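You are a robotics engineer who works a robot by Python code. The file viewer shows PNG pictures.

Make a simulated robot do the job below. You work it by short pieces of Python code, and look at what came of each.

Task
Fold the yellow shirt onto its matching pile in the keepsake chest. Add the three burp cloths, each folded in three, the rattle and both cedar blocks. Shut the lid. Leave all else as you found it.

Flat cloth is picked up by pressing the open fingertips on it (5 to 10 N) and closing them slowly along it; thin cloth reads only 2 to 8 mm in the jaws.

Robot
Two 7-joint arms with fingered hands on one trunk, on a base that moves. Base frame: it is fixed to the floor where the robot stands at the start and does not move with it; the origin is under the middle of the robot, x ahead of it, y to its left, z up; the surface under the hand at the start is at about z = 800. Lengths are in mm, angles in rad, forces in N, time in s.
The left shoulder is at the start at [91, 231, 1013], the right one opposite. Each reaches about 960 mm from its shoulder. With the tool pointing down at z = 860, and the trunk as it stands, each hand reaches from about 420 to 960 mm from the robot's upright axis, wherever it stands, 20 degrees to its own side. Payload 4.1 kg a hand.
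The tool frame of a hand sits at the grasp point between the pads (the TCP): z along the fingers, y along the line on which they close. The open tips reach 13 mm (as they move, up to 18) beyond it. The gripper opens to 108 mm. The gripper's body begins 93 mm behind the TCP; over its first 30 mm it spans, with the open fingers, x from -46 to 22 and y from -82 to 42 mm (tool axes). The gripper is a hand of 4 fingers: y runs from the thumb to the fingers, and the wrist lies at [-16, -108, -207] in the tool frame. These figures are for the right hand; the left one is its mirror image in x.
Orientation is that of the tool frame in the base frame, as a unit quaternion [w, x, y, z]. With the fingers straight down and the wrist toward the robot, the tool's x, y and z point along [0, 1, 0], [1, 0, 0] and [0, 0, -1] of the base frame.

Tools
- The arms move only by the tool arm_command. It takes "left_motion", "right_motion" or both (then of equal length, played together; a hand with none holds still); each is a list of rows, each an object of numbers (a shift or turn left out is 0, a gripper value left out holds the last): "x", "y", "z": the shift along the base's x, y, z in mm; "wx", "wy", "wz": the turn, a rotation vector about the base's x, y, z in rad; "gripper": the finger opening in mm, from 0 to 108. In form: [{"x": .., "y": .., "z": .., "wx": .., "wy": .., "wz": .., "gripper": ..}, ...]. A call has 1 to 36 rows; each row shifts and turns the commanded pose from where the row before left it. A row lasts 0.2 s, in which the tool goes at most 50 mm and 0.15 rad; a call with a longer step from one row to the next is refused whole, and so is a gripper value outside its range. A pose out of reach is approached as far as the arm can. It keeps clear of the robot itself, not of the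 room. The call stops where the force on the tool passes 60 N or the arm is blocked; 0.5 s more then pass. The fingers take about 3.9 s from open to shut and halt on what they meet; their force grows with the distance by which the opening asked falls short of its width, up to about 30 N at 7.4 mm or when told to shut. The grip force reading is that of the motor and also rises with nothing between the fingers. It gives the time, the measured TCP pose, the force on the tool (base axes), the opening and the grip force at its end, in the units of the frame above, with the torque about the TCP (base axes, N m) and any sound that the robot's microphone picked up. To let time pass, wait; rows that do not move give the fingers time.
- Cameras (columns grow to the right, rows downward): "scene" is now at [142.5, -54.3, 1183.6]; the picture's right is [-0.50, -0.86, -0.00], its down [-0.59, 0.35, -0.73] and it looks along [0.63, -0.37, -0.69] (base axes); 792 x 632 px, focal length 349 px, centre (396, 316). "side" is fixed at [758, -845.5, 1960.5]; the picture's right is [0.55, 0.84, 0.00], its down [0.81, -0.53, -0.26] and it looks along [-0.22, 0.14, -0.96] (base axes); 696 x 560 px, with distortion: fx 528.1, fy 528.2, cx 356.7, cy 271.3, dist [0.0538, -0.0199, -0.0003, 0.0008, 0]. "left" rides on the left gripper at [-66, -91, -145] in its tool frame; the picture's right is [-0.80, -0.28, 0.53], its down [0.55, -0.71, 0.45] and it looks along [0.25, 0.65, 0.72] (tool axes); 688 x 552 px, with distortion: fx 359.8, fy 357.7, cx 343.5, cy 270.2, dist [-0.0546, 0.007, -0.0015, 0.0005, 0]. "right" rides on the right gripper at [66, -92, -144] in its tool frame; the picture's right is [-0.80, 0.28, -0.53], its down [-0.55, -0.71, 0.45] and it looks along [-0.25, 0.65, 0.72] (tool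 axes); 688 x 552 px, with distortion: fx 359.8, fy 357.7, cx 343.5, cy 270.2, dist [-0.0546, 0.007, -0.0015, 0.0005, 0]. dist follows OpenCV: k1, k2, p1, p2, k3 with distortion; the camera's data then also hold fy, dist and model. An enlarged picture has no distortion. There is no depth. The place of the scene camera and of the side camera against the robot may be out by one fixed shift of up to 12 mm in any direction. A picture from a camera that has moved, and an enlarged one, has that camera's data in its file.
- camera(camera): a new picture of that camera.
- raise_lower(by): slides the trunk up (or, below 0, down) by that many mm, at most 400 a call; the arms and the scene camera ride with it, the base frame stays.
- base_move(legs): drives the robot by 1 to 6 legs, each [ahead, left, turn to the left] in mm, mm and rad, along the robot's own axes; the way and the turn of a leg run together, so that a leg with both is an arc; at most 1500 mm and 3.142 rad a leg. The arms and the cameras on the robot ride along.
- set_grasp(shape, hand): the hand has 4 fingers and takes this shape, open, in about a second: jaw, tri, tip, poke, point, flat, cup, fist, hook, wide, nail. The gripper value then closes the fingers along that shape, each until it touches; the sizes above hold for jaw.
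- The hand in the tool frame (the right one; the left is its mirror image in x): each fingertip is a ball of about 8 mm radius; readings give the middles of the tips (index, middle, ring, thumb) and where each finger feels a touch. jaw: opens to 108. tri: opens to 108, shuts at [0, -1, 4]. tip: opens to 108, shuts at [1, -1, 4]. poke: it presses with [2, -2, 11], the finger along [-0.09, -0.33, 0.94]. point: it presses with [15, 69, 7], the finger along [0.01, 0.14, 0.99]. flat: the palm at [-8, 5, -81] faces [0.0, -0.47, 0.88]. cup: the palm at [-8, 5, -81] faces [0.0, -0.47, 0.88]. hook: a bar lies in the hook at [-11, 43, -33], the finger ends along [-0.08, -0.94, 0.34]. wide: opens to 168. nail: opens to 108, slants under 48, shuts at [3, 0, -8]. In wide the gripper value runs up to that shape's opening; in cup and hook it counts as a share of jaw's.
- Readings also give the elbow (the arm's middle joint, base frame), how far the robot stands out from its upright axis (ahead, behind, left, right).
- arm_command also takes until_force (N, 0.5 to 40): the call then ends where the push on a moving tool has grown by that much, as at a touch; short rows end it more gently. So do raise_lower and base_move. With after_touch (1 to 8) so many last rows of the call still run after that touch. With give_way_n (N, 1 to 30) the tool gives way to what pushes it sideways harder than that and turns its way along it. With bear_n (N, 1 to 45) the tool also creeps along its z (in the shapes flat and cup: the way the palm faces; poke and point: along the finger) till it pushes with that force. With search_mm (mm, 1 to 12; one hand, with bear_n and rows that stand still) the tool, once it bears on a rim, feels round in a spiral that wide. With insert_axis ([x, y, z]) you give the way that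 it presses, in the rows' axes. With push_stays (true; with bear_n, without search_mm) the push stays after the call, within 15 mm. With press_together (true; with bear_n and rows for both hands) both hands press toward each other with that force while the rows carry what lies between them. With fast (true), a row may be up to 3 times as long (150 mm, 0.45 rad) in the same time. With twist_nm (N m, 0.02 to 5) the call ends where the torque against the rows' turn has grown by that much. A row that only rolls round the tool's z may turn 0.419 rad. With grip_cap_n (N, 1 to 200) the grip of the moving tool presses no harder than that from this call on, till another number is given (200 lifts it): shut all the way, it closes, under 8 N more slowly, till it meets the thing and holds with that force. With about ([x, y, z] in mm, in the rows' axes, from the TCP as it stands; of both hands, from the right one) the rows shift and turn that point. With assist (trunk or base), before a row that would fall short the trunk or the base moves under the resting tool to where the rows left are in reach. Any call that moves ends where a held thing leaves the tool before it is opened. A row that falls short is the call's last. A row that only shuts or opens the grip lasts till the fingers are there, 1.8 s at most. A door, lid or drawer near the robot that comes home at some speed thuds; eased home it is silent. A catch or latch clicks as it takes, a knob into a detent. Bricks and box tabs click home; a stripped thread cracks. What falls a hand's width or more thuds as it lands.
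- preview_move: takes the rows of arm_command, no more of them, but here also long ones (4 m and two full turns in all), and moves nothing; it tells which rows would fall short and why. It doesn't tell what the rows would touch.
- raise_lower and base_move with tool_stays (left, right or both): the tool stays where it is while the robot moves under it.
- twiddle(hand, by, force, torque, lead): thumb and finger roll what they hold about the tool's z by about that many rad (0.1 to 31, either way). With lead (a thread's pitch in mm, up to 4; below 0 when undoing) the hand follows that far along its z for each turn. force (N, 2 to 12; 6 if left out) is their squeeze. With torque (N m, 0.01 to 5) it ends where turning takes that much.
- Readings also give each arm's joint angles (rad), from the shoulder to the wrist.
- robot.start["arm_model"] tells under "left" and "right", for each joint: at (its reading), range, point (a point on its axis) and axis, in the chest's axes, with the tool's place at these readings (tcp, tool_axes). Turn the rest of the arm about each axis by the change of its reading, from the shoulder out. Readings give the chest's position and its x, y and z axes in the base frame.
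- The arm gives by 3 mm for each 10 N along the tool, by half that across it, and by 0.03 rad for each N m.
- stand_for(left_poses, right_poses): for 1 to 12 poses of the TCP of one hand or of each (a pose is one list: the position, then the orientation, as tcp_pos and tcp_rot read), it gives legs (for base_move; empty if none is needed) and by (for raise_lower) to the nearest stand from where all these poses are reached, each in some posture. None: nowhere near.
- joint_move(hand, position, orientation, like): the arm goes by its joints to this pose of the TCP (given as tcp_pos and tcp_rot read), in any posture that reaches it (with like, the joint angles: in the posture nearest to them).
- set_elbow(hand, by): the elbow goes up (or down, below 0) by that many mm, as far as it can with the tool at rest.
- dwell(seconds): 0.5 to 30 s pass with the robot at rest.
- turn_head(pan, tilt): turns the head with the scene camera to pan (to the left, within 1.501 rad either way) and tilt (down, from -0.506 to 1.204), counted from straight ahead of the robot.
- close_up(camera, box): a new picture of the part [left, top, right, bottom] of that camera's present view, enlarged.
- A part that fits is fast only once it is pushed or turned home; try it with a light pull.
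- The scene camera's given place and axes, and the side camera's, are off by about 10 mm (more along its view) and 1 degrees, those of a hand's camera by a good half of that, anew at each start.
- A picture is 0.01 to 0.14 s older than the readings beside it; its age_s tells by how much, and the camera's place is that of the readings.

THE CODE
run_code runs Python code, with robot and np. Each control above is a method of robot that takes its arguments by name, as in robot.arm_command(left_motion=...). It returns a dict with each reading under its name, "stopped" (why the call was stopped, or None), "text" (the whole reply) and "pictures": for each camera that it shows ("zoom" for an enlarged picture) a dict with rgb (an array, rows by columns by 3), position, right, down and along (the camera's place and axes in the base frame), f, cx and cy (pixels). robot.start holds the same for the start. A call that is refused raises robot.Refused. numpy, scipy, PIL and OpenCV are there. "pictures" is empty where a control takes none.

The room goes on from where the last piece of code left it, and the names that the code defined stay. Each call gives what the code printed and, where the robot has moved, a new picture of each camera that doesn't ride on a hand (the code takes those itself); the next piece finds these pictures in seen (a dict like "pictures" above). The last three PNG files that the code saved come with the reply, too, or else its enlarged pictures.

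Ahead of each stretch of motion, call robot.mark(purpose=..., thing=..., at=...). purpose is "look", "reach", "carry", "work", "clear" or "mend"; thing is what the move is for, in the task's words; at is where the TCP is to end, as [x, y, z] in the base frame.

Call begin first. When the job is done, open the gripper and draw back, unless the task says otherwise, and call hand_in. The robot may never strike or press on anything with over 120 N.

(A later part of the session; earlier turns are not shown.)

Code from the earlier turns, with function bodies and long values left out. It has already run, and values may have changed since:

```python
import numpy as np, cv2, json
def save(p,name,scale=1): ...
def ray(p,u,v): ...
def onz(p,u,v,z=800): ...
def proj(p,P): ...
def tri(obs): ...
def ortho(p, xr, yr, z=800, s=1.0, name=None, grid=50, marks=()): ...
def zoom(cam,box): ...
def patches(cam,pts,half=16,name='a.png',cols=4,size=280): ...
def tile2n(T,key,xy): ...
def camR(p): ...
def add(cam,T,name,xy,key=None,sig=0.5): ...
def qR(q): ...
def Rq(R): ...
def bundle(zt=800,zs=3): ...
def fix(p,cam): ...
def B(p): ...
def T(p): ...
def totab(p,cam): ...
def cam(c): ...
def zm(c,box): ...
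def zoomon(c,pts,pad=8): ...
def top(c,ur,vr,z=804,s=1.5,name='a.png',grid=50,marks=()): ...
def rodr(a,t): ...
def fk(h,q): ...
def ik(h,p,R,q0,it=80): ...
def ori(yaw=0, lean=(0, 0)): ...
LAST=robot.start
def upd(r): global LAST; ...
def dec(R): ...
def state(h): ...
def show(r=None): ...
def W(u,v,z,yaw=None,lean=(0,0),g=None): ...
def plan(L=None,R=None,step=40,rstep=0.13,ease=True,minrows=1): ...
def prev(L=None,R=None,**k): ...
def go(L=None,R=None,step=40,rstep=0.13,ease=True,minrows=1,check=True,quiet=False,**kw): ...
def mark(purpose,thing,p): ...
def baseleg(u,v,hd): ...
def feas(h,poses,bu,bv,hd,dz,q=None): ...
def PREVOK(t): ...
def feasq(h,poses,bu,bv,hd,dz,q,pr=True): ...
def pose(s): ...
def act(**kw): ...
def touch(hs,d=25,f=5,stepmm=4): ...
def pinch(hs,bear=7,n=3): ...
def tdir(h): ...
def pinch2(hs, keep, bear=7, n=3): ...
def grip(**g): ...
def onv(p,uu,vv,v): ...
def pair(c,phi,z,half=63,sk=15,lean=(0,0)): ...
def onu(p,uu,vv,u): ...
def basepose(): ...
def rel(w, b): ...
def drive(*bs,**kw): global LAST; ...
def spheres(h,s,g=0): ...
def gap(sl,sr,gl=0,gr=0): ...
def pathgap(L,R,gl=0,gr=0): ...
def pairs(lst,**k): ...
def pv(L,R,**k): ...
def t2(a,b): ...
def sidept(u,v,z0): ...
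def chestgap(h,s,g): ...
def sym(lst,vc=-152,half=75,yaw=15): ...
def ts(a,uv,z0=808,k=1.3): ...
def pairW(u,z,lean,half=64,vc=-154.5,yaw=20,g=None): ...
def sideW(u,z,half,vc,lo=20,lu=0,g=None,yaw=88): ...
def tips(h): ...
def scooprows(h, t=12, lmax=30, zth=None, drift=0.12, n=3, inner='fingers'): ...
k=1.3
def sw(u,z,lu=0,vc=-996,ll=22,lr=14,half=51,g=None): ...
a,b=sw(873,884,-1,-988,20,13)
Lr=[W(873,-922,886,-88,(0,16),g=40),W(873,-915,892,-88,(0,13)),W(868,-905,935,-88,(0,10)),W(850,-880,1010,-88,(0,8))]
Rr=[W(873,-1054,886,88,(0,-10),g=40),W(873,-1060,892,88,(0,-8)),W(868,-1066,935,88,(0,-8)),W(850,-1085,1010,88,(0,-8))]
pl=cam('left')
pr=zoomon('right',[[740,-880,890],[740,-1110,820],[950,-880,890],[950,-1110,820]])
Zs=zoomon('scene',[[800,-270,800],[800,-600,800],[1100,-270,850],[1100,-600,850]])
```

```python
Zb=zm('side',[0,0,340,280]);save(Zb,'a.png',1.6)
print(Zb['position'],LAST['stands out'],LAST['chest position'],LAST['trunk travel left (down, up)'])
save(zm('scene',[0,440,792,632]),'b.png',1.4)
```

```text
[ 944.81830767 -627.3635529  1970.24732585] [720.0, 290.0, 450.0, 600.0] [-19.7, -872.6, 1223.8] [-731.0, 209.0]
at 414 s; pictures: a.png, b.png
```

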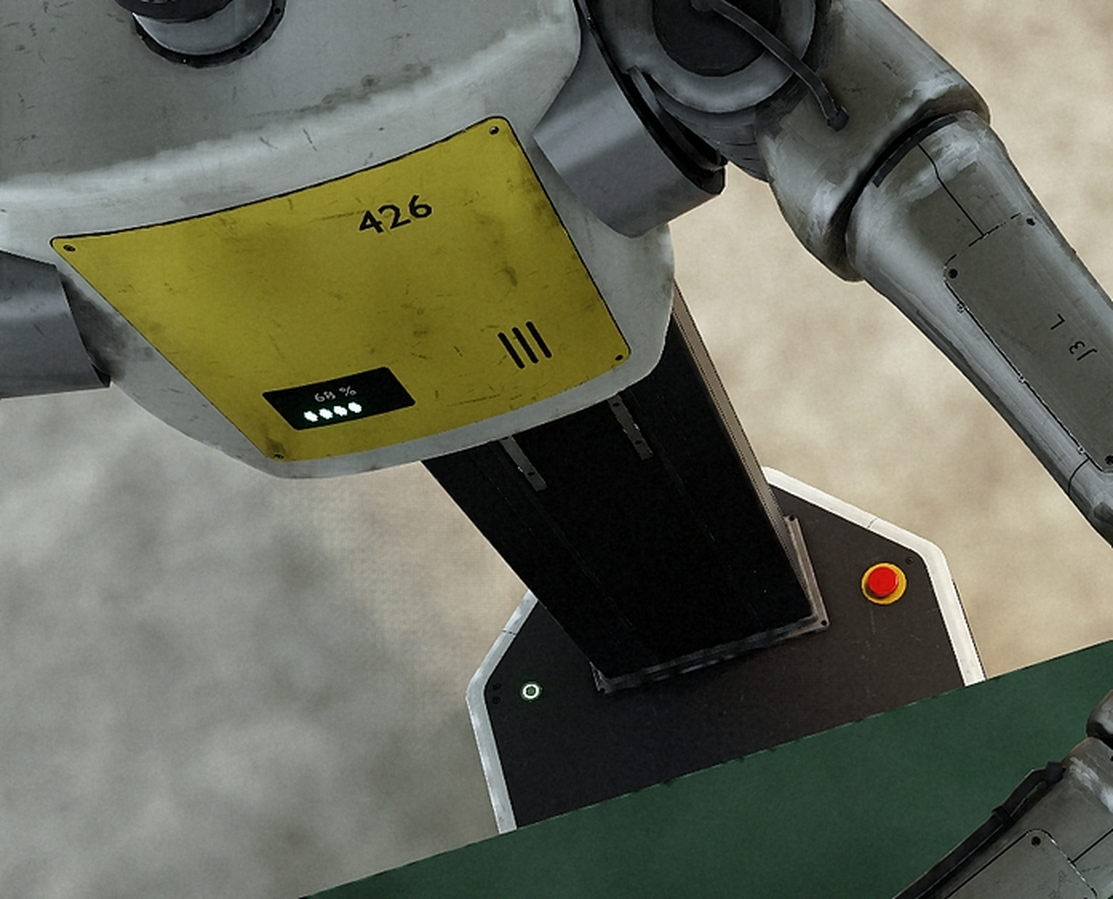

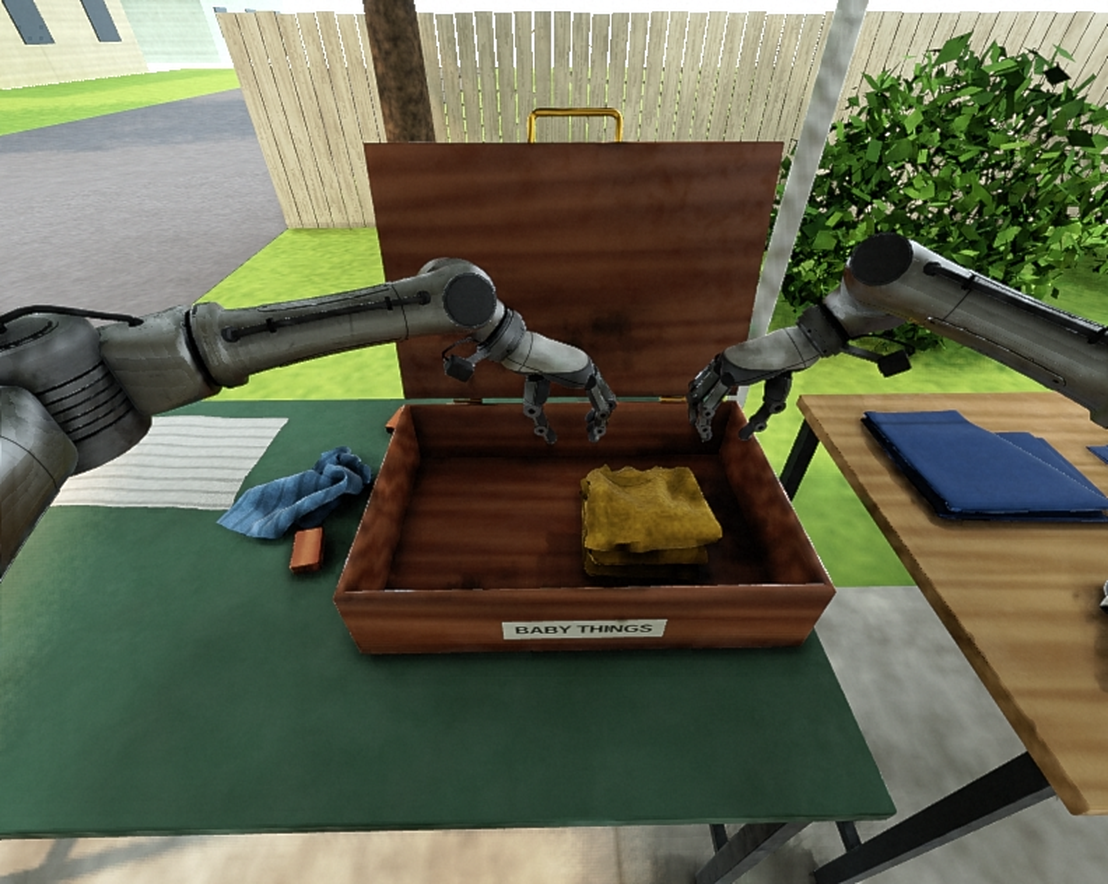

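```python
def symz(a,b):
    best=None
    for z in np.arange(100,1500,5.):
        p,q=onz(Zb,a[0]/1.6,a[1]/1.6,z),onz(Zb,b[0]/1.6,b[1]/1.6,z);e=abs((p[1]+q[1])/2+850.3)
        if best is None or e<best[0]: best=(e,p.round(),q.round())
    return best
print('foot',symz((597,692),(828,625)));print('column',symz((608,678),(812,615)));print('octagon',symz((468,690),(943,553)))
print('panel bottom',symz((278,458),(622,357)));print('panel top',symz((68,247),(495,130)))
print('trunk front bottom',[onz(Zb,480/1.6,445/1.6,z).round() for z in (1000,1050,1100,1150)])
```

```text
foot (np.float64(0.3210617972666796), array([ 156., -974.,  290.]), array([ 161., -726.,  290.]))
column (np.float64(0.11105434626699662), array([ 139., -962.,  280.]), array([ 139., -739.,  280.]))
octagon (np.float64(0.2364242316493801), array([   85., -1115.,   240.]), array([  96., -586.,  240.]))
panel bottom (np.float64(0.5875826337876333), array([ 326., -952., 1075.]), array([ 326., -748., 1075.]))
panel top (np.float64(0.48949100188974626), array([ 321., -953., 1270.]), array([ 323., -749., 1270.]))
trunk front bottom [array([ 305., -857., 1000.]), array([ 338., -845., 1050.]), array([ 371., -834., 1100.]), array([ 404., -822., 1150.])]
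at 414 s; pictures: none, as the robot has not moved
```

```python
def foldpath(u,v0,vf,sgn,yaw,lmax,zend=828,lu=0,over=0):
    # pinch at v0 is turned over the fold line vf; sgn = direction of travel
    r=abs(v0-vf);o=[]
    for th,ff,lf in ((30,0.97,0.1),(60,0.95,0.3),(95,0.93,0.55),(135,0.94,0.82)):
        o.append(W(u,vf-sgn*r*ff*np.cos(np.radians(th)),813+r*ff*np.sin(np.radians(th)),yaw,(lu,sgn*lmax*lf)))
    o.append(W(u,vf+sgn*(r-4+over),zend,yaw,(lu,sgn*lmax)));return o
F1L=[W(1148,61,815,-88)]+foldpath(1148,71,-22,-1,-88,45);F1R=[W(932,61,815,88)]+foldpath(932,71,-22,-1,88,38)
F2R=[W(1142,-264,815,88)]+foldpath(1142,-249,-154,1,88,45);F2L=[W(926,-264,815,-88)]+foldpath(926,-249,-154,1,-88,38)
EL=[W(935,-88,815,-8,(-5,0))];ER=[W(1145,-88,815,8,(5,0))]
print([gap(a['s'],b['s'],44,44) for a,b in zip(F1L+F2L+EL,F1R+F2R+ER)])
for st in [(410,-100,0,239),(410,-100,0,190),(380,-100,0,190),(430,-100,0,220)]:
    print(st);print(' L',feasq('left',F1L+F2L+EL,*st,np.array(LAST['left_joint angles']),pr=False));print(' R',feasq('right',F1R+F2R+ER,*st,np.array(LAST['right_joint angles']),pr=False))
```

```text
[(107, 20, 11), (107, 20, 11), (106, 20, 11), (105, 20, 11), (105, 20, 11), (105, 20, 11), (107, 11, 20), (107, 11, 20), (106, 11, 20), (105, 11, 20), (105, 11, 20), (105, 11, 20), (81, 11, 20)]
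(410, -100, 0, 239)
 L [0.77, 0.74, 0.74, 0.7, 0.47, 'X', 0.72, 0.69, 0.57, 0.49, 0.54, 0.7, 0.48]
 R [0.72, 0.75, 0.62, 0.53, 0.57, 0.72, 0.74, 0.76, 0.75, 0.71, 0.41, 'X', 0.78]
(410, -100, 0, 190)
 L [0.75, 0.72, 0.71, 0.66, 0.56, 'X', 'X', 'X', 'X', 'X', 'X', 'X', 'X']
 R [0.76, 0.68, 0.56, 0.47, 0.49, 0.62, 0.72, 0.73, 0.72, 0.67, 0.51, 'X', 'X']
(380, -100, 0, 190)
 L [0.68, 0.66, 0.66, 0.62, 'X', 'X', 'X', 'X', 'X', 'X', 'X', 'X', 'X']
 R [0.75, 0.78, 0.66, 0.57, 0.6, 0.72, 0.67, 0.68, 0.67, 0.63, 'X', 'X', 'X']
(430, -100, 0, 220)
 L [0.8, 0.77, 0.75, 0.71, 0.62, 'X', 'X', 'X', 'X', 'X', 'X', 'X', 'X']
 R [0.75, 0.66, 0.53, 0.44, 0.47, 0.61, 0.76, 0.78, 0.77, 0.71, 0.58, 'X', 'X']
at 414 s; pictures: none, as the robot has not moved
```

```python
for lu,lm,yw in ((-12,40,88),(-15,45,88),(-8,40,80),(0,35,88),(-10,45,80)):
    F1L=[W(1148,61,815,-88)]+foldpath(1148,71,-22,-1,-yw,lm,lu=lu);F2R=[W(1142,-264,815,88)]+foldpath(1142,-249,-154,1,yw,lm,lu=lu)
    st=(420,-100,0,239)
    print(lu,lm,yw,feasq('left',F1L,*st,np.array(LAST['left_joint angles']),pr=False),feasq('right',F2R,*st,np.array(LAST['right_joint angles']),pr=False))
b=(420,-100,0)
L=[rel(W(1148,61,990,-88,g=44),b)];R=[rel(W(932,61,990,88,g=44),b)]
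print(L,R)
L=[W(905,-770,1010,-88,(0,4),g=44)]+L;R=[W(745,-960,1010,88,(0,-4),g=44)]+R
print(pathgap(L,R,44,44),pv(L,R),[chestgap('left',w['s'],44) for w in L],[chestgap('right',w['s'],44) for w in R])
```

```text
-12 40 88 [0.79, 0.94, 0.91, 0.86, 0.74, 0.53] [0.78, 0.96, 0.92, 0.86, 0.7, 0.47]
-15 45 88 [0.79, 0.99, 0.94, 0.86, 0.72, 0.49] [0.78, 1.0, 0.94, 0.86, 0.68, 0.44]
-8 40 80 [0.79, 0.96, 0.92, 0.86, 0.74, 0.53] [0.78, 0.97, 0.93, 0.86, 0.7, 0.47]
0 35 88 [0.79, 0.76, 0.76, 0.74, 0.65, 0.36] [0.78, 0.78, 0.77, 0.75, 0.61, 'X']
-10 45 80 [0.79, 0.99, 0.94, 0.86, 0.72, 0.48] [0.78, 1.0, 0.94, 0.85, 0.68, 0.42]
[{'s': array([ 927.25702374, -689.6044168 ,  990.        ,  -88.02501533,    0.        ,    0.        ]), 'g': 44}] [{'s': array([ 711.25704433, -689.51011121,  990.        ,   87.97498467,    0.        ,    0.        ]), 'g': 44}]
[(105, 2, 10), (107, 20, 11)] (12, 'every row is in reach') [(107, 8), (61, 16)] [(92, 0), (54, 0)]
at 414 s; pictures: scene, side
```

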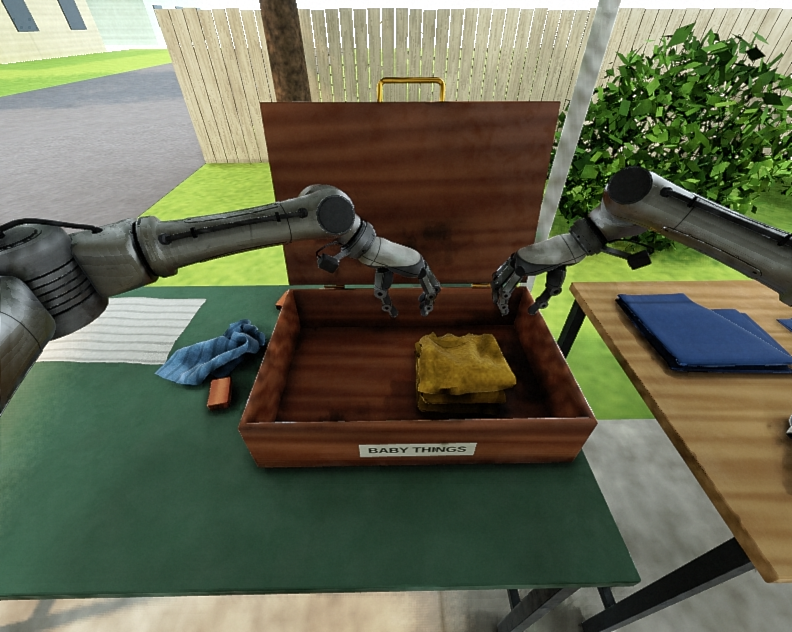

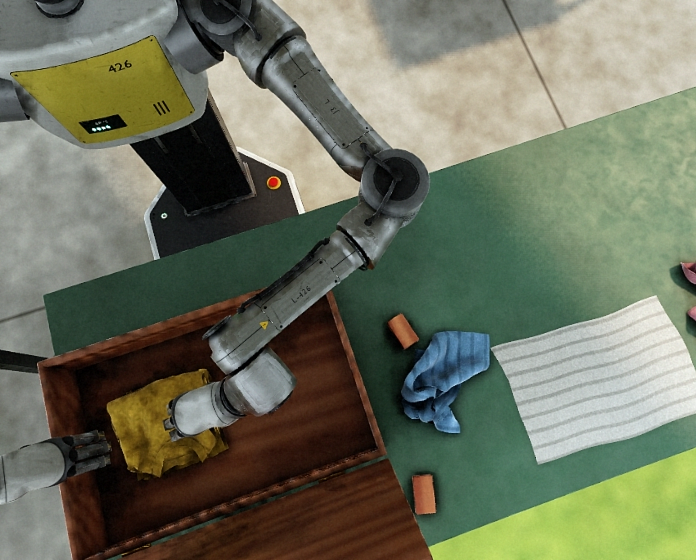

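```python
mark('reach','white burp cloth',[1148,61,830])
go(L=L,R=R,step=45,quiet=True)
drive((420,-100,0))
Zs=top('scene',(860,1220),(-350,180),801,2.4,'a.png')
Zd=top('side',(860,1220),(-350,180),801,2.4,'b.png')
```

```text
t 421.5 stopped: None
  left [1147.5   56.2  989.2  -88.3    0.1   -0.1] F [-0.6 -1.1  2. ] w 44.5 gf 0.1 elbow [ 846.  313. 1218.]
  right [932.1  56.2 989.4  88.3   0.2   0.4] F [-1.7  0.3  1.2] w 43.4 gf 0.0 elbow [ 881. -391. 1171.]
  base [ 417.9 -103.3] -0.1 chest z 1223.8
at 422 s; pictures: scene, side, a.png, b.png
```

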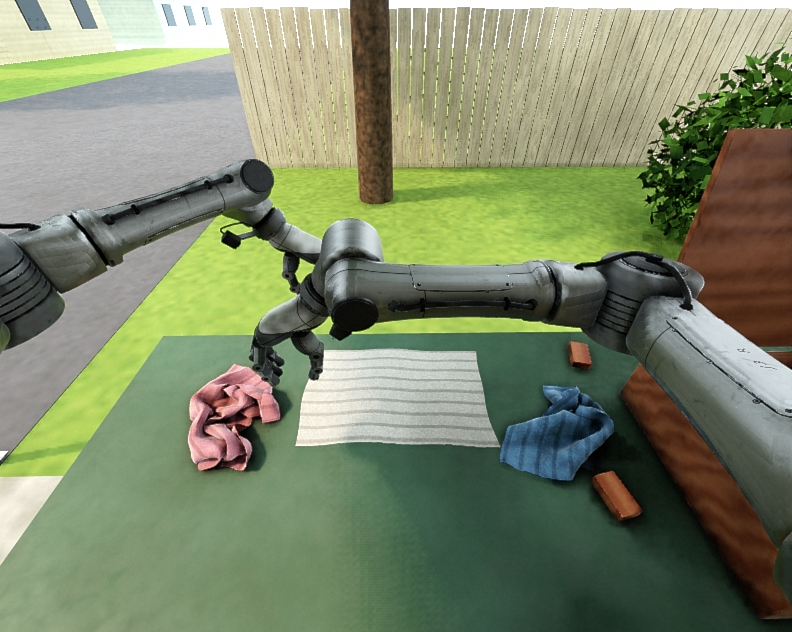

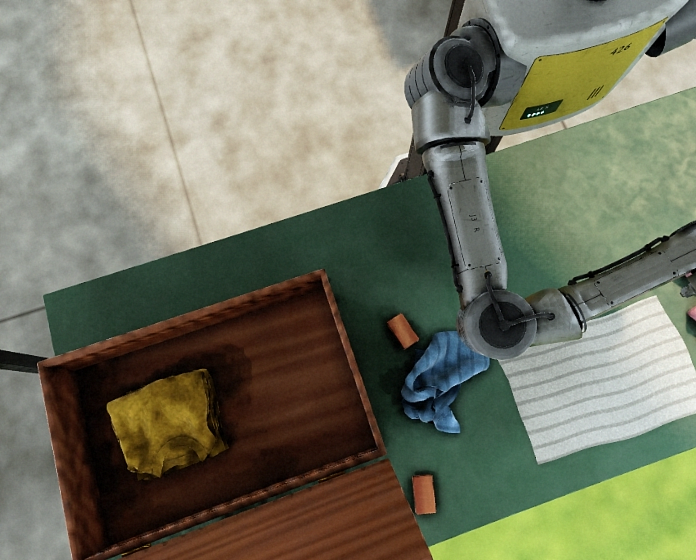

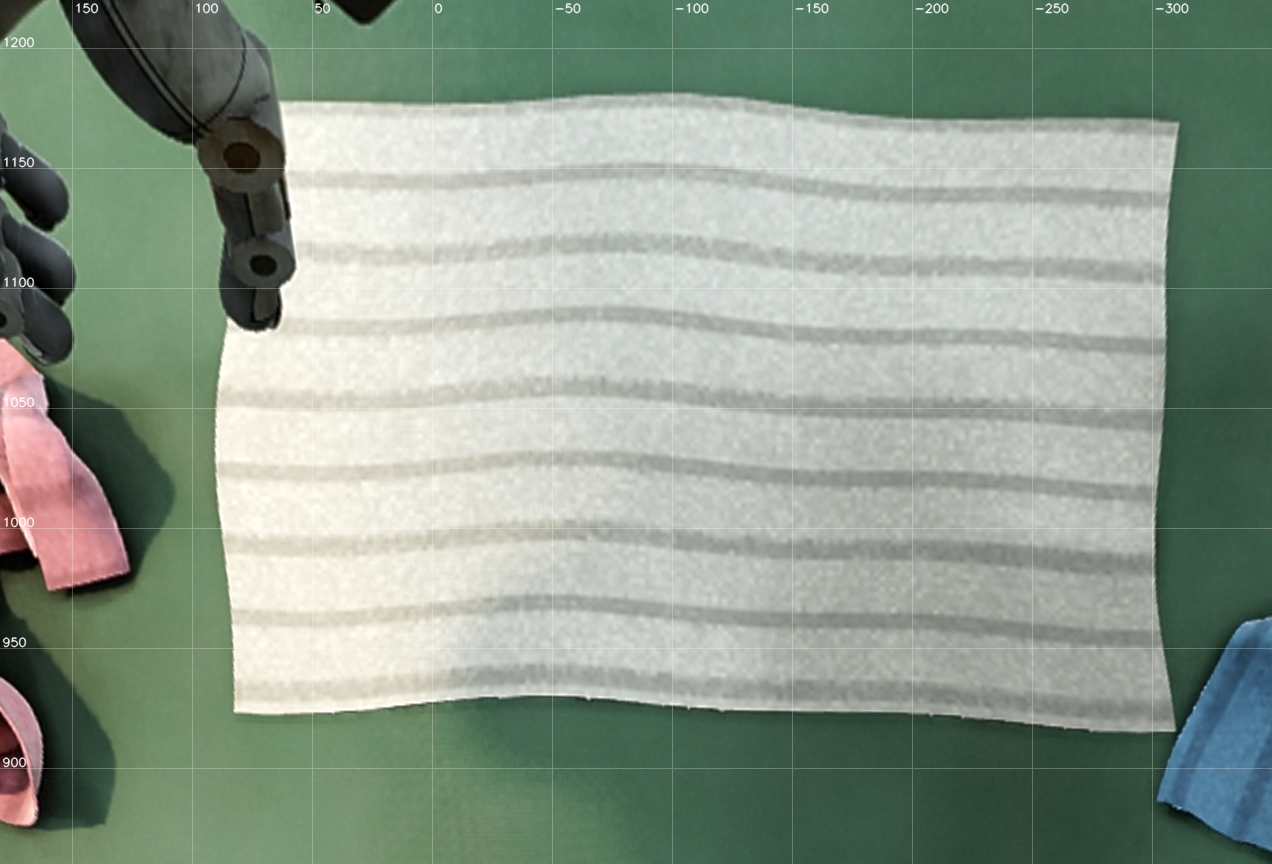

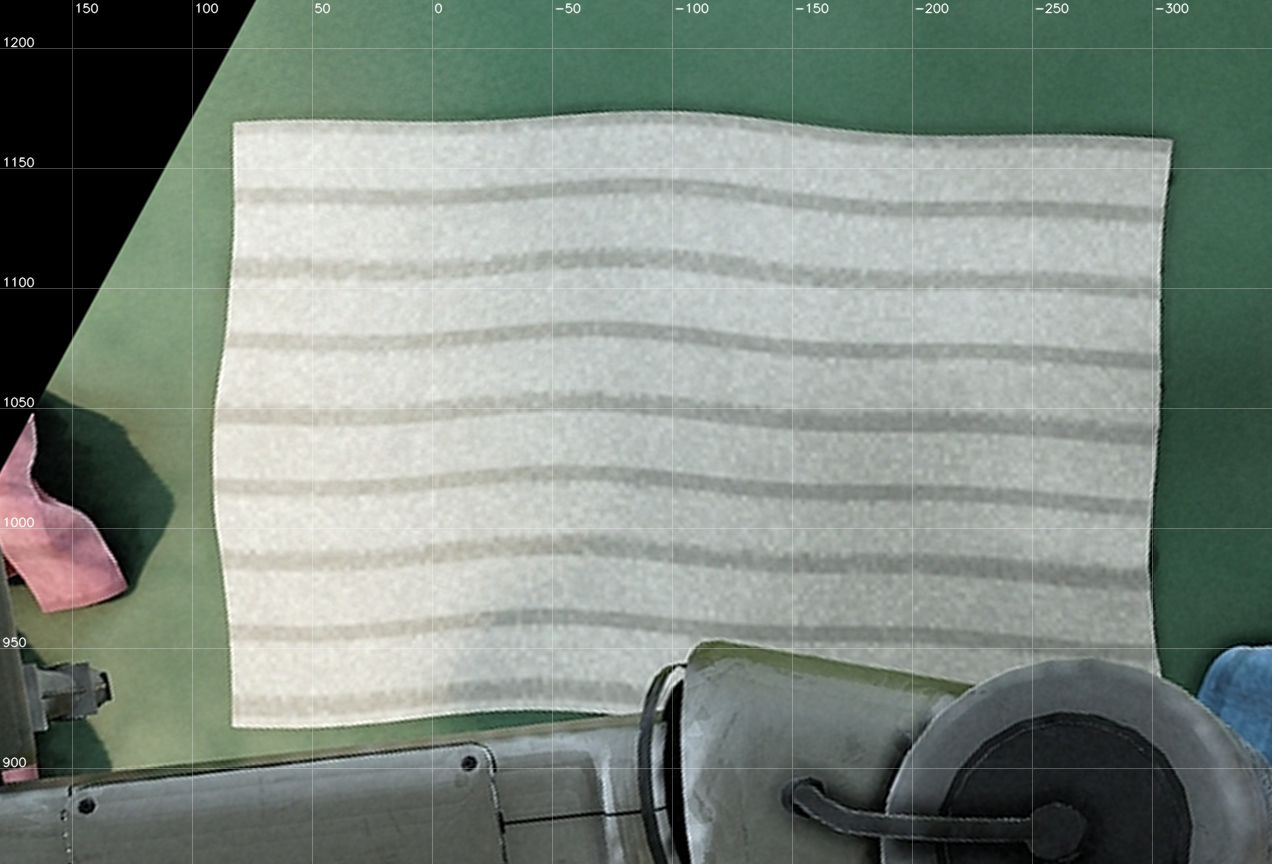

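```python
L=[W(1149,64,880,-88,(0,1),g=42),W(1149,66,823,-88,(0,2))];R=[W(936,64,880,88,(0,1),g=42),W(936,66,823,88,(0,1))]
print(pv([W(1149,66,808,-88,(0,2))],[W(936,66,808,88,(0,1))]))
go(L=L,R=R,step=35,quiet=True)
touch(['left','right'],d=15,stepmm=3)
print(tips('left'),tips('right'))
pinch2(['left','right'],{'left':0.7,'right':-0.7},bear=7)
pl=zoomon('left',[[1080,110,800],[1080,-10,800],[1190,110,800],[1190,-10,830]]);save(pl,'a.png',1.1)
pr=zoomon('right',[[890,110,800],[890,-10,800],[1000,110,800],[1000,-10,830]]);save(pr,'b.png',1.1)
Zs=top('scene',(860,1220),(-350,180),801,2.,'c.png')
```

```text
(6, 'every row is in reach')
t 424.7 stopped: stopped in row 5 (left hand): the force on the tool changed by as much as was asked; the commanded pose now lies on the row's line, as far along as the tool got
  left [1149.3   65.   814.2  -87.9   -0.2    1.8] F [-0.2  0.8  3.9] w 42.9 gf 0.1 elbow [ 842.  279. 1117.]
  right [935.8  65.  813.6  88.3   0.    0.8] F [-1.  -0.1  0.5] w 41.9 gf 0.0 elbow [ 850. -370. 1067.]
  base [ 417.9 -103.3] -0.1 chest z 1223.3
  ! left_touch: [-, -, -, [-1.0, -32.4, 13.0]]
[[1140.9   37.1  811.1]
 [1160.7   36.2  811.8]
 [1177.3   37.4  813.9]
 [1150.3   93.3  809.8]] [[928.   93.8 809. ]
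 [946.5  93.2 808.7]
 [964.9  92.5 813.3]
 [936.8  35.8 811.3]]
t 427.6 stopped: None
  left [1149.3   51.2  814.3  -88.    -0.2    1.8] F [0.8 2.  6.3] w 0.0 gf 30.4 elbow [ 844.  271. 1116.]
  right [934.9  51.2 814.7  88.3  -0.1   0.7] F [-1.4  1.8  8.8] w 0.0 gf 29.6 elbow [ 848. -383. 1067.]
  base [ 417.9 -103.3] -0.1 chest z 1223.4
  ! right_touch: [-, [-12.3, 2.3, 15.3], -, -]
left [[-8.8, 2.4, 4.2], [9.8, -0.3, 3.7], [26.7, -0.6, 0.5], [-1.0, -5.5, 3.6]] None
right [[9.2, 0.8, 4.3], [-7.5, 4.5, 6.4], [-28.3, -0.4, 0.6], [1.2, -7.1, 3.3]] [None, [-12.3, 2.3, 15.3], None, None]
at 428 s; pictures: scene, side, a.png, b.png, c.png
```

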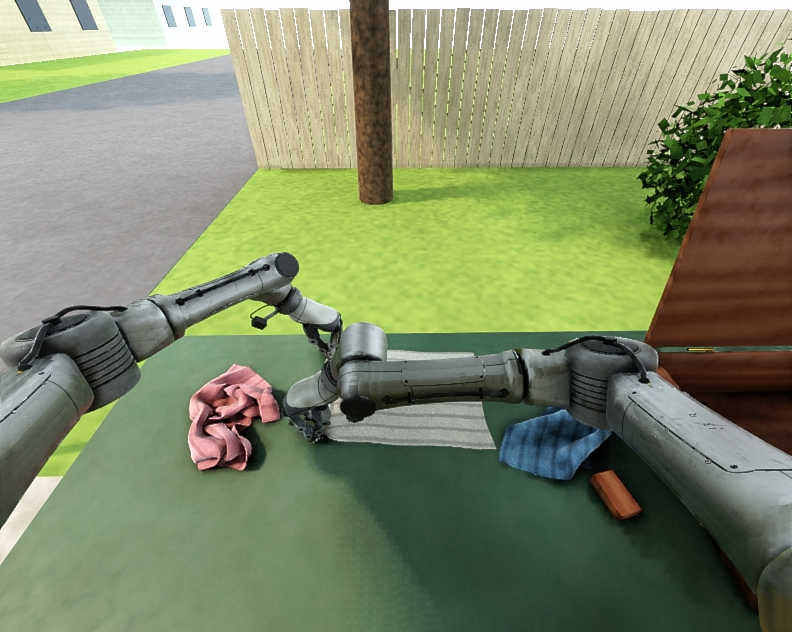

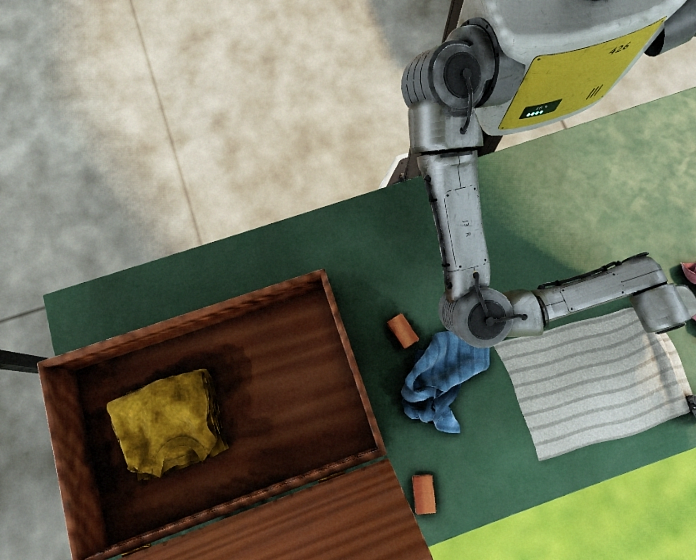

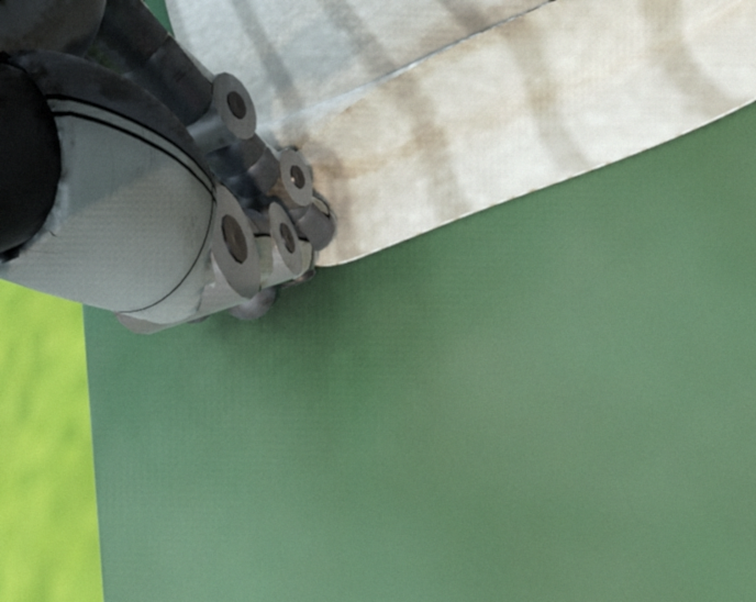

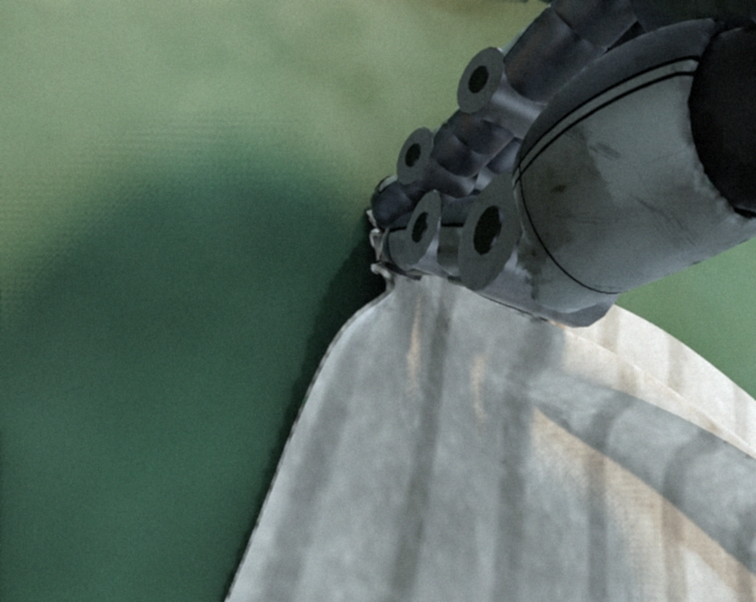

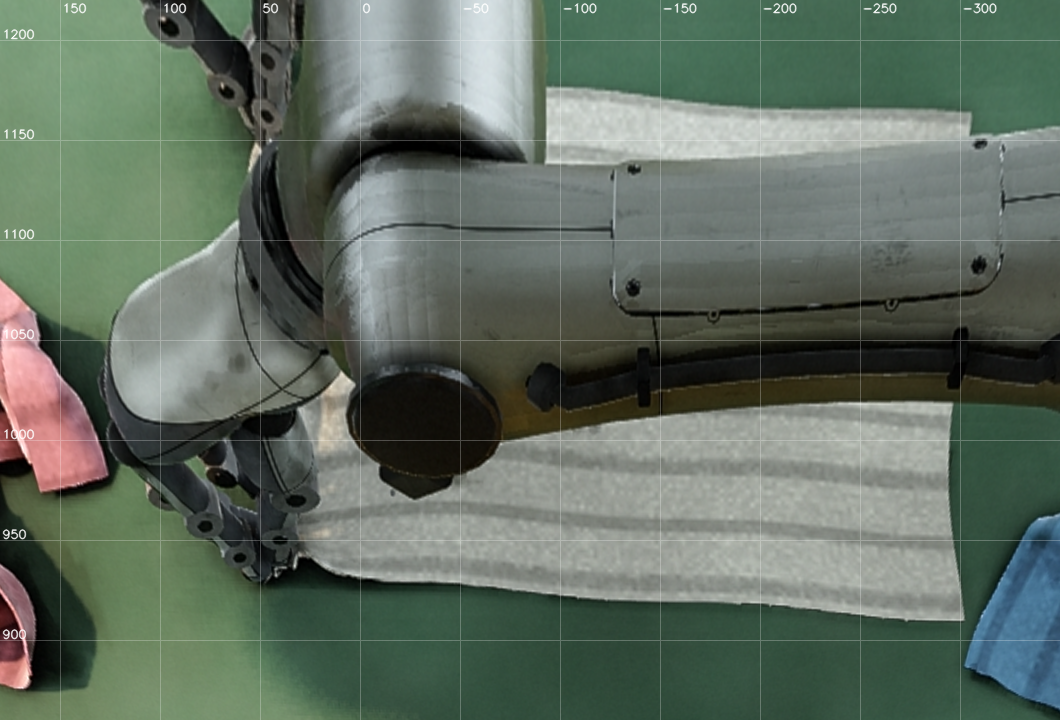

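```python
mark('work','white burp cloth first fold',[1149,-105,828])
fl=foldpath(1149,75,-16,-1,-88,42,lu=-10);fr=foldpath(935,75,-16,-1,88,38)
for i,w in enumerate(fl): w['s'][4]=-10*(i+1)/5
L=[W(1149,60,822,-88,(0,2)),W(1149,76,830,-88,(0,0))]+fl[:3];R=[W(935,60,822,88,(0,1)),W(935,76,830,88,(0,0))]+fr[:3]
print([w['s'].round() for w in fl]);print(pv(L,R,step=22))
go(L=L,R=R,step=22)
print(LAST['left_fingertips'],LAST['right_fingertips'])
Zd=top('side',(860,1220),(-350,100),801,2.4,'a.png')
save(cam('right'),'b.png',1.2);save(cam('left'),'c.png',1.2)
```

```text
[array([1149.,   60.,  857.,  -88.,   -2.,   -4.]), array([1149.,   27.,  888.,  -88.,   -4.,  -13.]), array([1149.,  -23.,  897.,  -88.,   -6.,  -23.]), array([1149.,  -76.,  873.,  -88.,   -8.,  -34.]), array([1149., -103.,  828.,  -88.,  -10.,  -42.])]
(9, 'every row is in reach')
t 431.0 stopped: None
  left [1148.6  -25.3  894.6  -88.    -5.9  -22.8] F [ 0.4 -1.2 -0.1] w 0.0 gf 3.4 elbow [ 879.  219. 1192.]
  right [934.7 -25.  893.1  87.6   0.  -20.5] F [-1.8  0.2  1.5] w 0.0 gf 30.1 elbow [ 805. -515. 1070.]
  base [ 417.9 -103.4] -0.1 chest z 1223.7
[[-10.6, 4.5, 5.6], [11.8, 4.1, 3.8], [27.1, 4.3, 0.8], [-2.5, -5.4, 0.0]] [[8.4, 2.0, 4.8], [-8.7, 2.4, 6.2], [-28.3, -0.4, 0.6], [2.5, -6.0, 2.7]]
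at 431 s; pictures: scene, side, a.png, b.png, c.png
```

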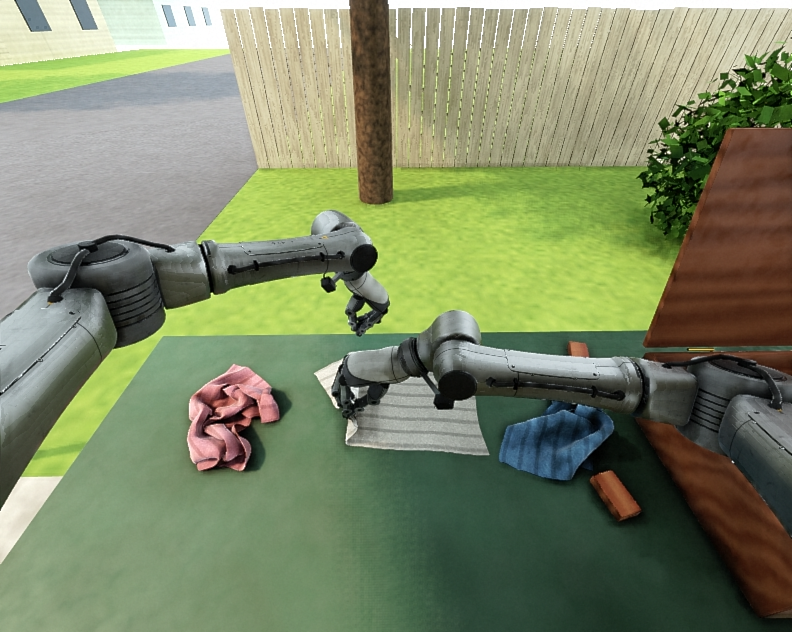

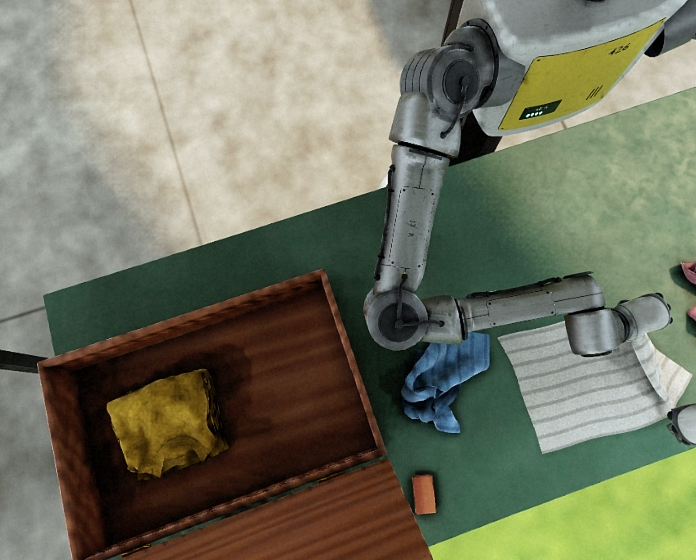

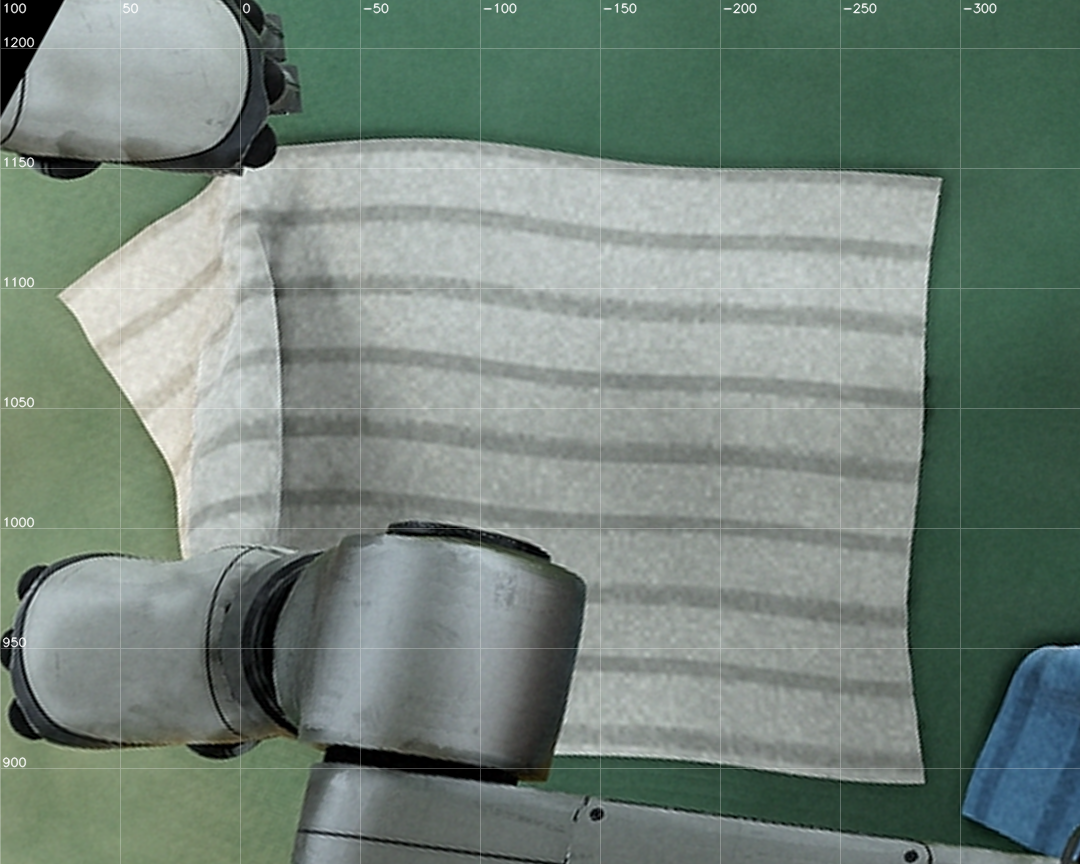

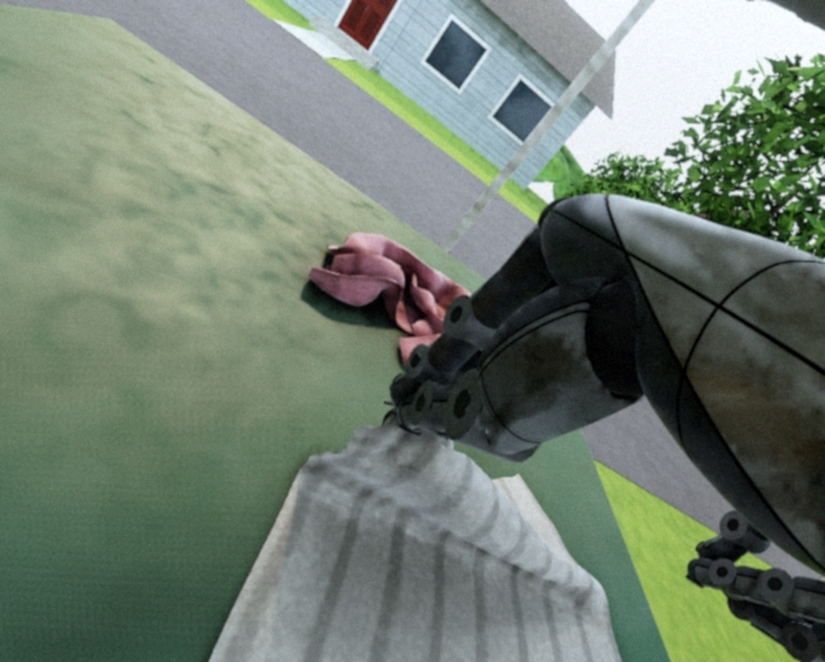

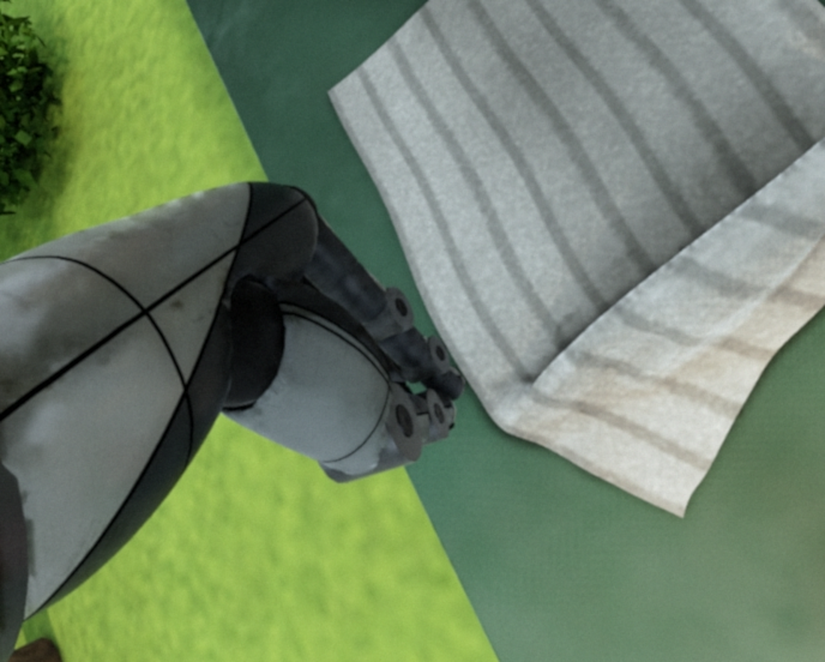

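```python
mark('mend','white burp cloth far corner',[1100,40,815])
yh=np.array([np.cos(np.radians(-57)),np.sin(np.radians(-57))]);ln=tuple(-1.2*yh)
L=[W(1125,15,880,-72,(-3,-10),g=40),W(1100,41,852,-57,ln),W(1100,41,824,-57,ln)]
R=[dict(s=state('right'),g=None)]*3
print(pathgap(L,R,40,0),pv(L,None,step=25))
go(L=L,step=25)
print(tips('left'))
pl=zoomon('left',[[1040,100,800],[1040,-20,800],[1170,100,800],[1170,-20,830]]);save(pl,'a.png',1.2)
ortho(pl,(1020,1190),(-30,110),801,5,'b.png',20,[tuple(t[:2]) for t in tips('left')])
```

```text
[(77, 20, 11), (76, 20, 11), (70, 20, 10)] (9, 'every row is in reach')
t 433.3 stopped: None
  left [1100.    41.9  823.9  -56.8   -0.5    0.8] F [ 0.6 -1.1  1.5] w 39.7 gf 0.2 elbow [ 795.  358. 1122.]
  right [934.7 -24.2 893.1  87.6   0.  -20.5] F [-0.9 -0.4  0.2] w 0.0 gf 30.5 elbow [ 806. -514. 1070.]
  base [ 417.9 -103.3] -0.1 chest z 1223.5
[[1107.6   14.3  819.6]
 [1123.2   23.9  820.2]
 [1137.5   33.6  824.1]
 [1086.4   66.4  820.4]]
at 433 s; pictures: scene, side, a.png, b.png
```

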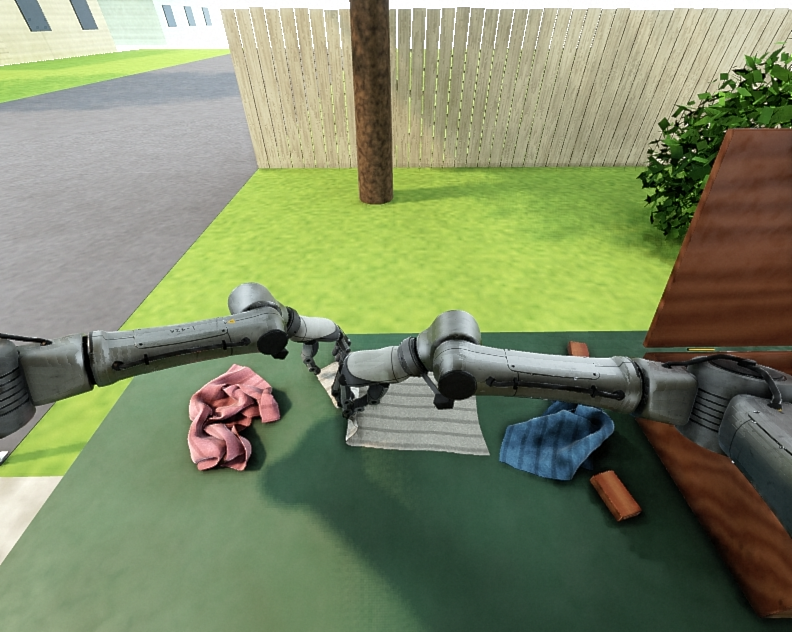

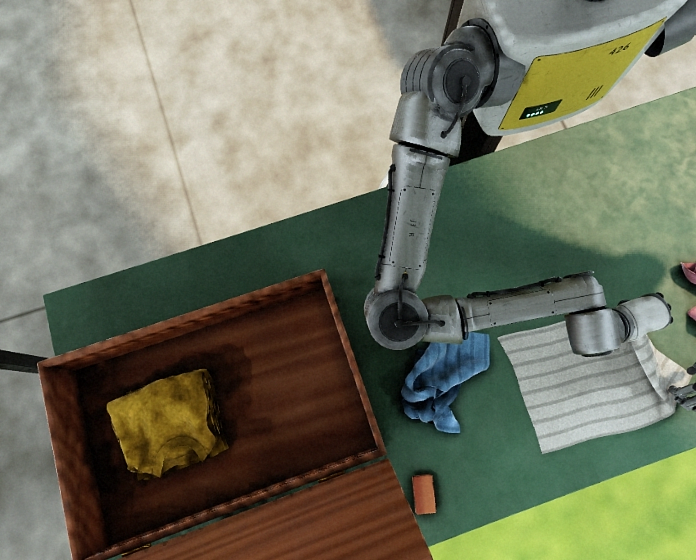

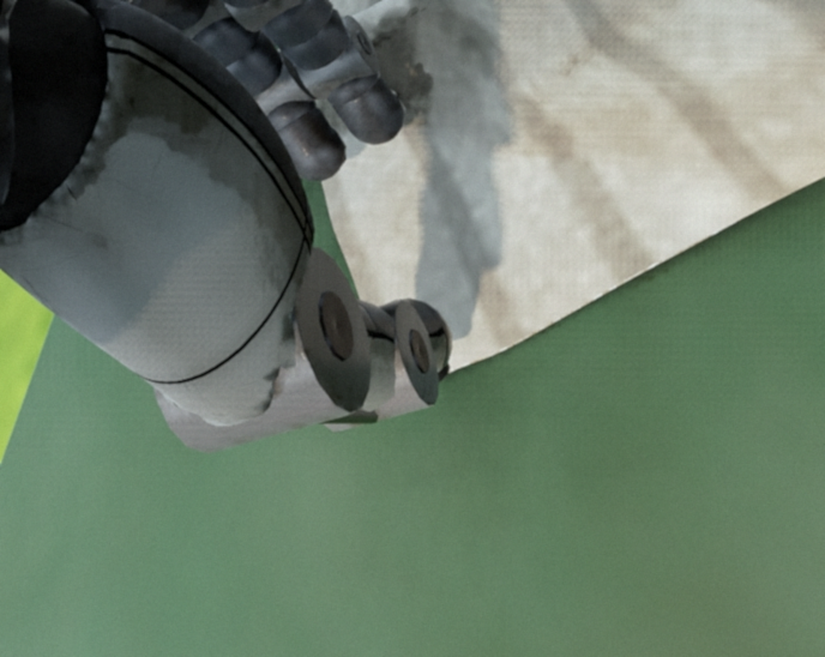

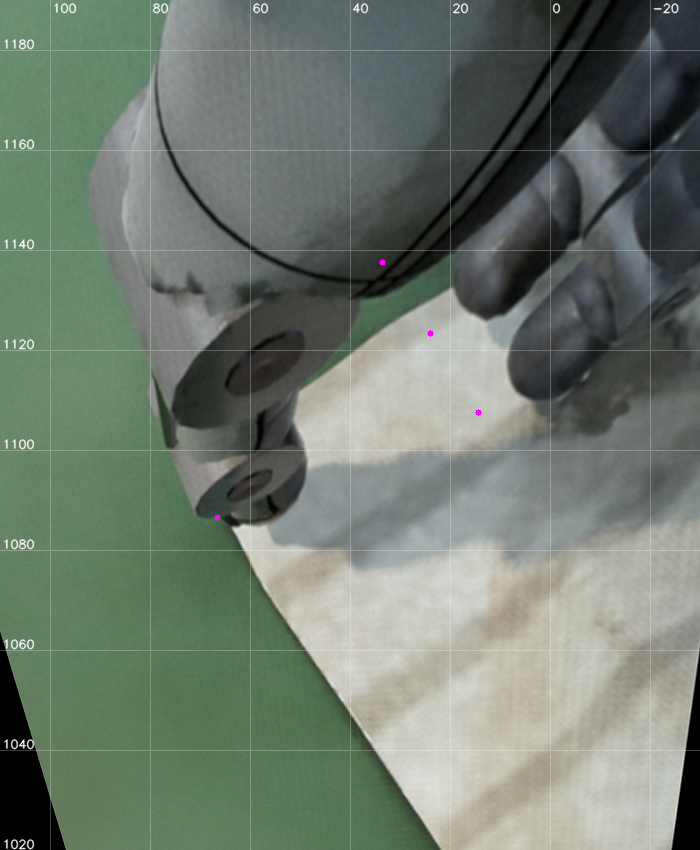

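```python
go(L=[W(1100.5,34,820,-57,ln)],step=8,quiet=True)
touch(['left'],d=12,stepmm=3)
print(tips('left'))
pinch2(['left'],{'left':0.3},bear=8)
go(L=[W(1112,25,848,-63,(-1,-3))],step=14)
print(LAST['left_fingertips'])
save(cam('left'),'a.png',1.2)
Zd=top('side',(860,1220),(-350,100),801,2.4,'b.png')
```

```text
t 435.8 stopped: stopped in row 4 (left hand): the force on the tool changed by as much as was asked; the commanded pose now lies on the row's line, as far along as the tool got
  left [1101.2   33.2  814.7  -57.4   -0.4    0.7] F [ 1.4 -0.8  2.8] w 38.1 gf 0.0 elbow [ 799.  350. 1115.]
  right [934.6 -24.4 893.2  87.6   0.  -20.5] F [-1.5  0.   0.3] w 0.0 gf 30.4 elbow [ 806. -514. 1070.]
  base [ 417.9 -103.3] -0.1 chest z 1223.5
[[1108.5    5.5  810.4]
 [1125.    14.9  811.7]
 [1138.7   24.6  814.9]
 [1087.9   57.9  811.3]]
t 440.3 stopped: None
  left [1104.    29.   816.1  -57.4   -1.     1.1] F [-0.4  0.9  8. ] w 0.0 gf 30.0 elbow [ 800.  347. 1113.]
  right [934.4 -24.4 893.2  87.6   0.  -20.5] F [-2.5  0.1  0.1] w 0.0 gf 29.7 elbow [ 806. -514. 1070.]
  base [ 417.9 -103.3] -0.1 chest z 1223.6
left [[-9.4, 1.5, 4.2], [8.9, 5.2, 4.1], [26.4, -0.1, 0.6], [-0.9, -11.1, 4.3]] None
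t 441.7 stopped: None
  left [1111.9   24.7  845.5  -62.7   -0.8   -2.9] F [ 0.7 -0.   0.5] w 0.0 gf 30.7 elbow [ 816.  337. 1139.]
  right [934.7 -24.4 893.1  87.6   0.1 -20.5] F [-2.6 -0.1  0.2] w 0.0 gf 30.6 elbow [ 806. -514. 1070.]
  base [ 417.9 -103.3] -0.1 chest z 1223.5
[[-9.4, 1.5, 4.2], [8.9, 3.7, 3.9], [26.4, -0.1, 0.6], [-0.9, -11.1, 4.3]]
at 442 s; pictures: scene, side, a.png, b.png
```

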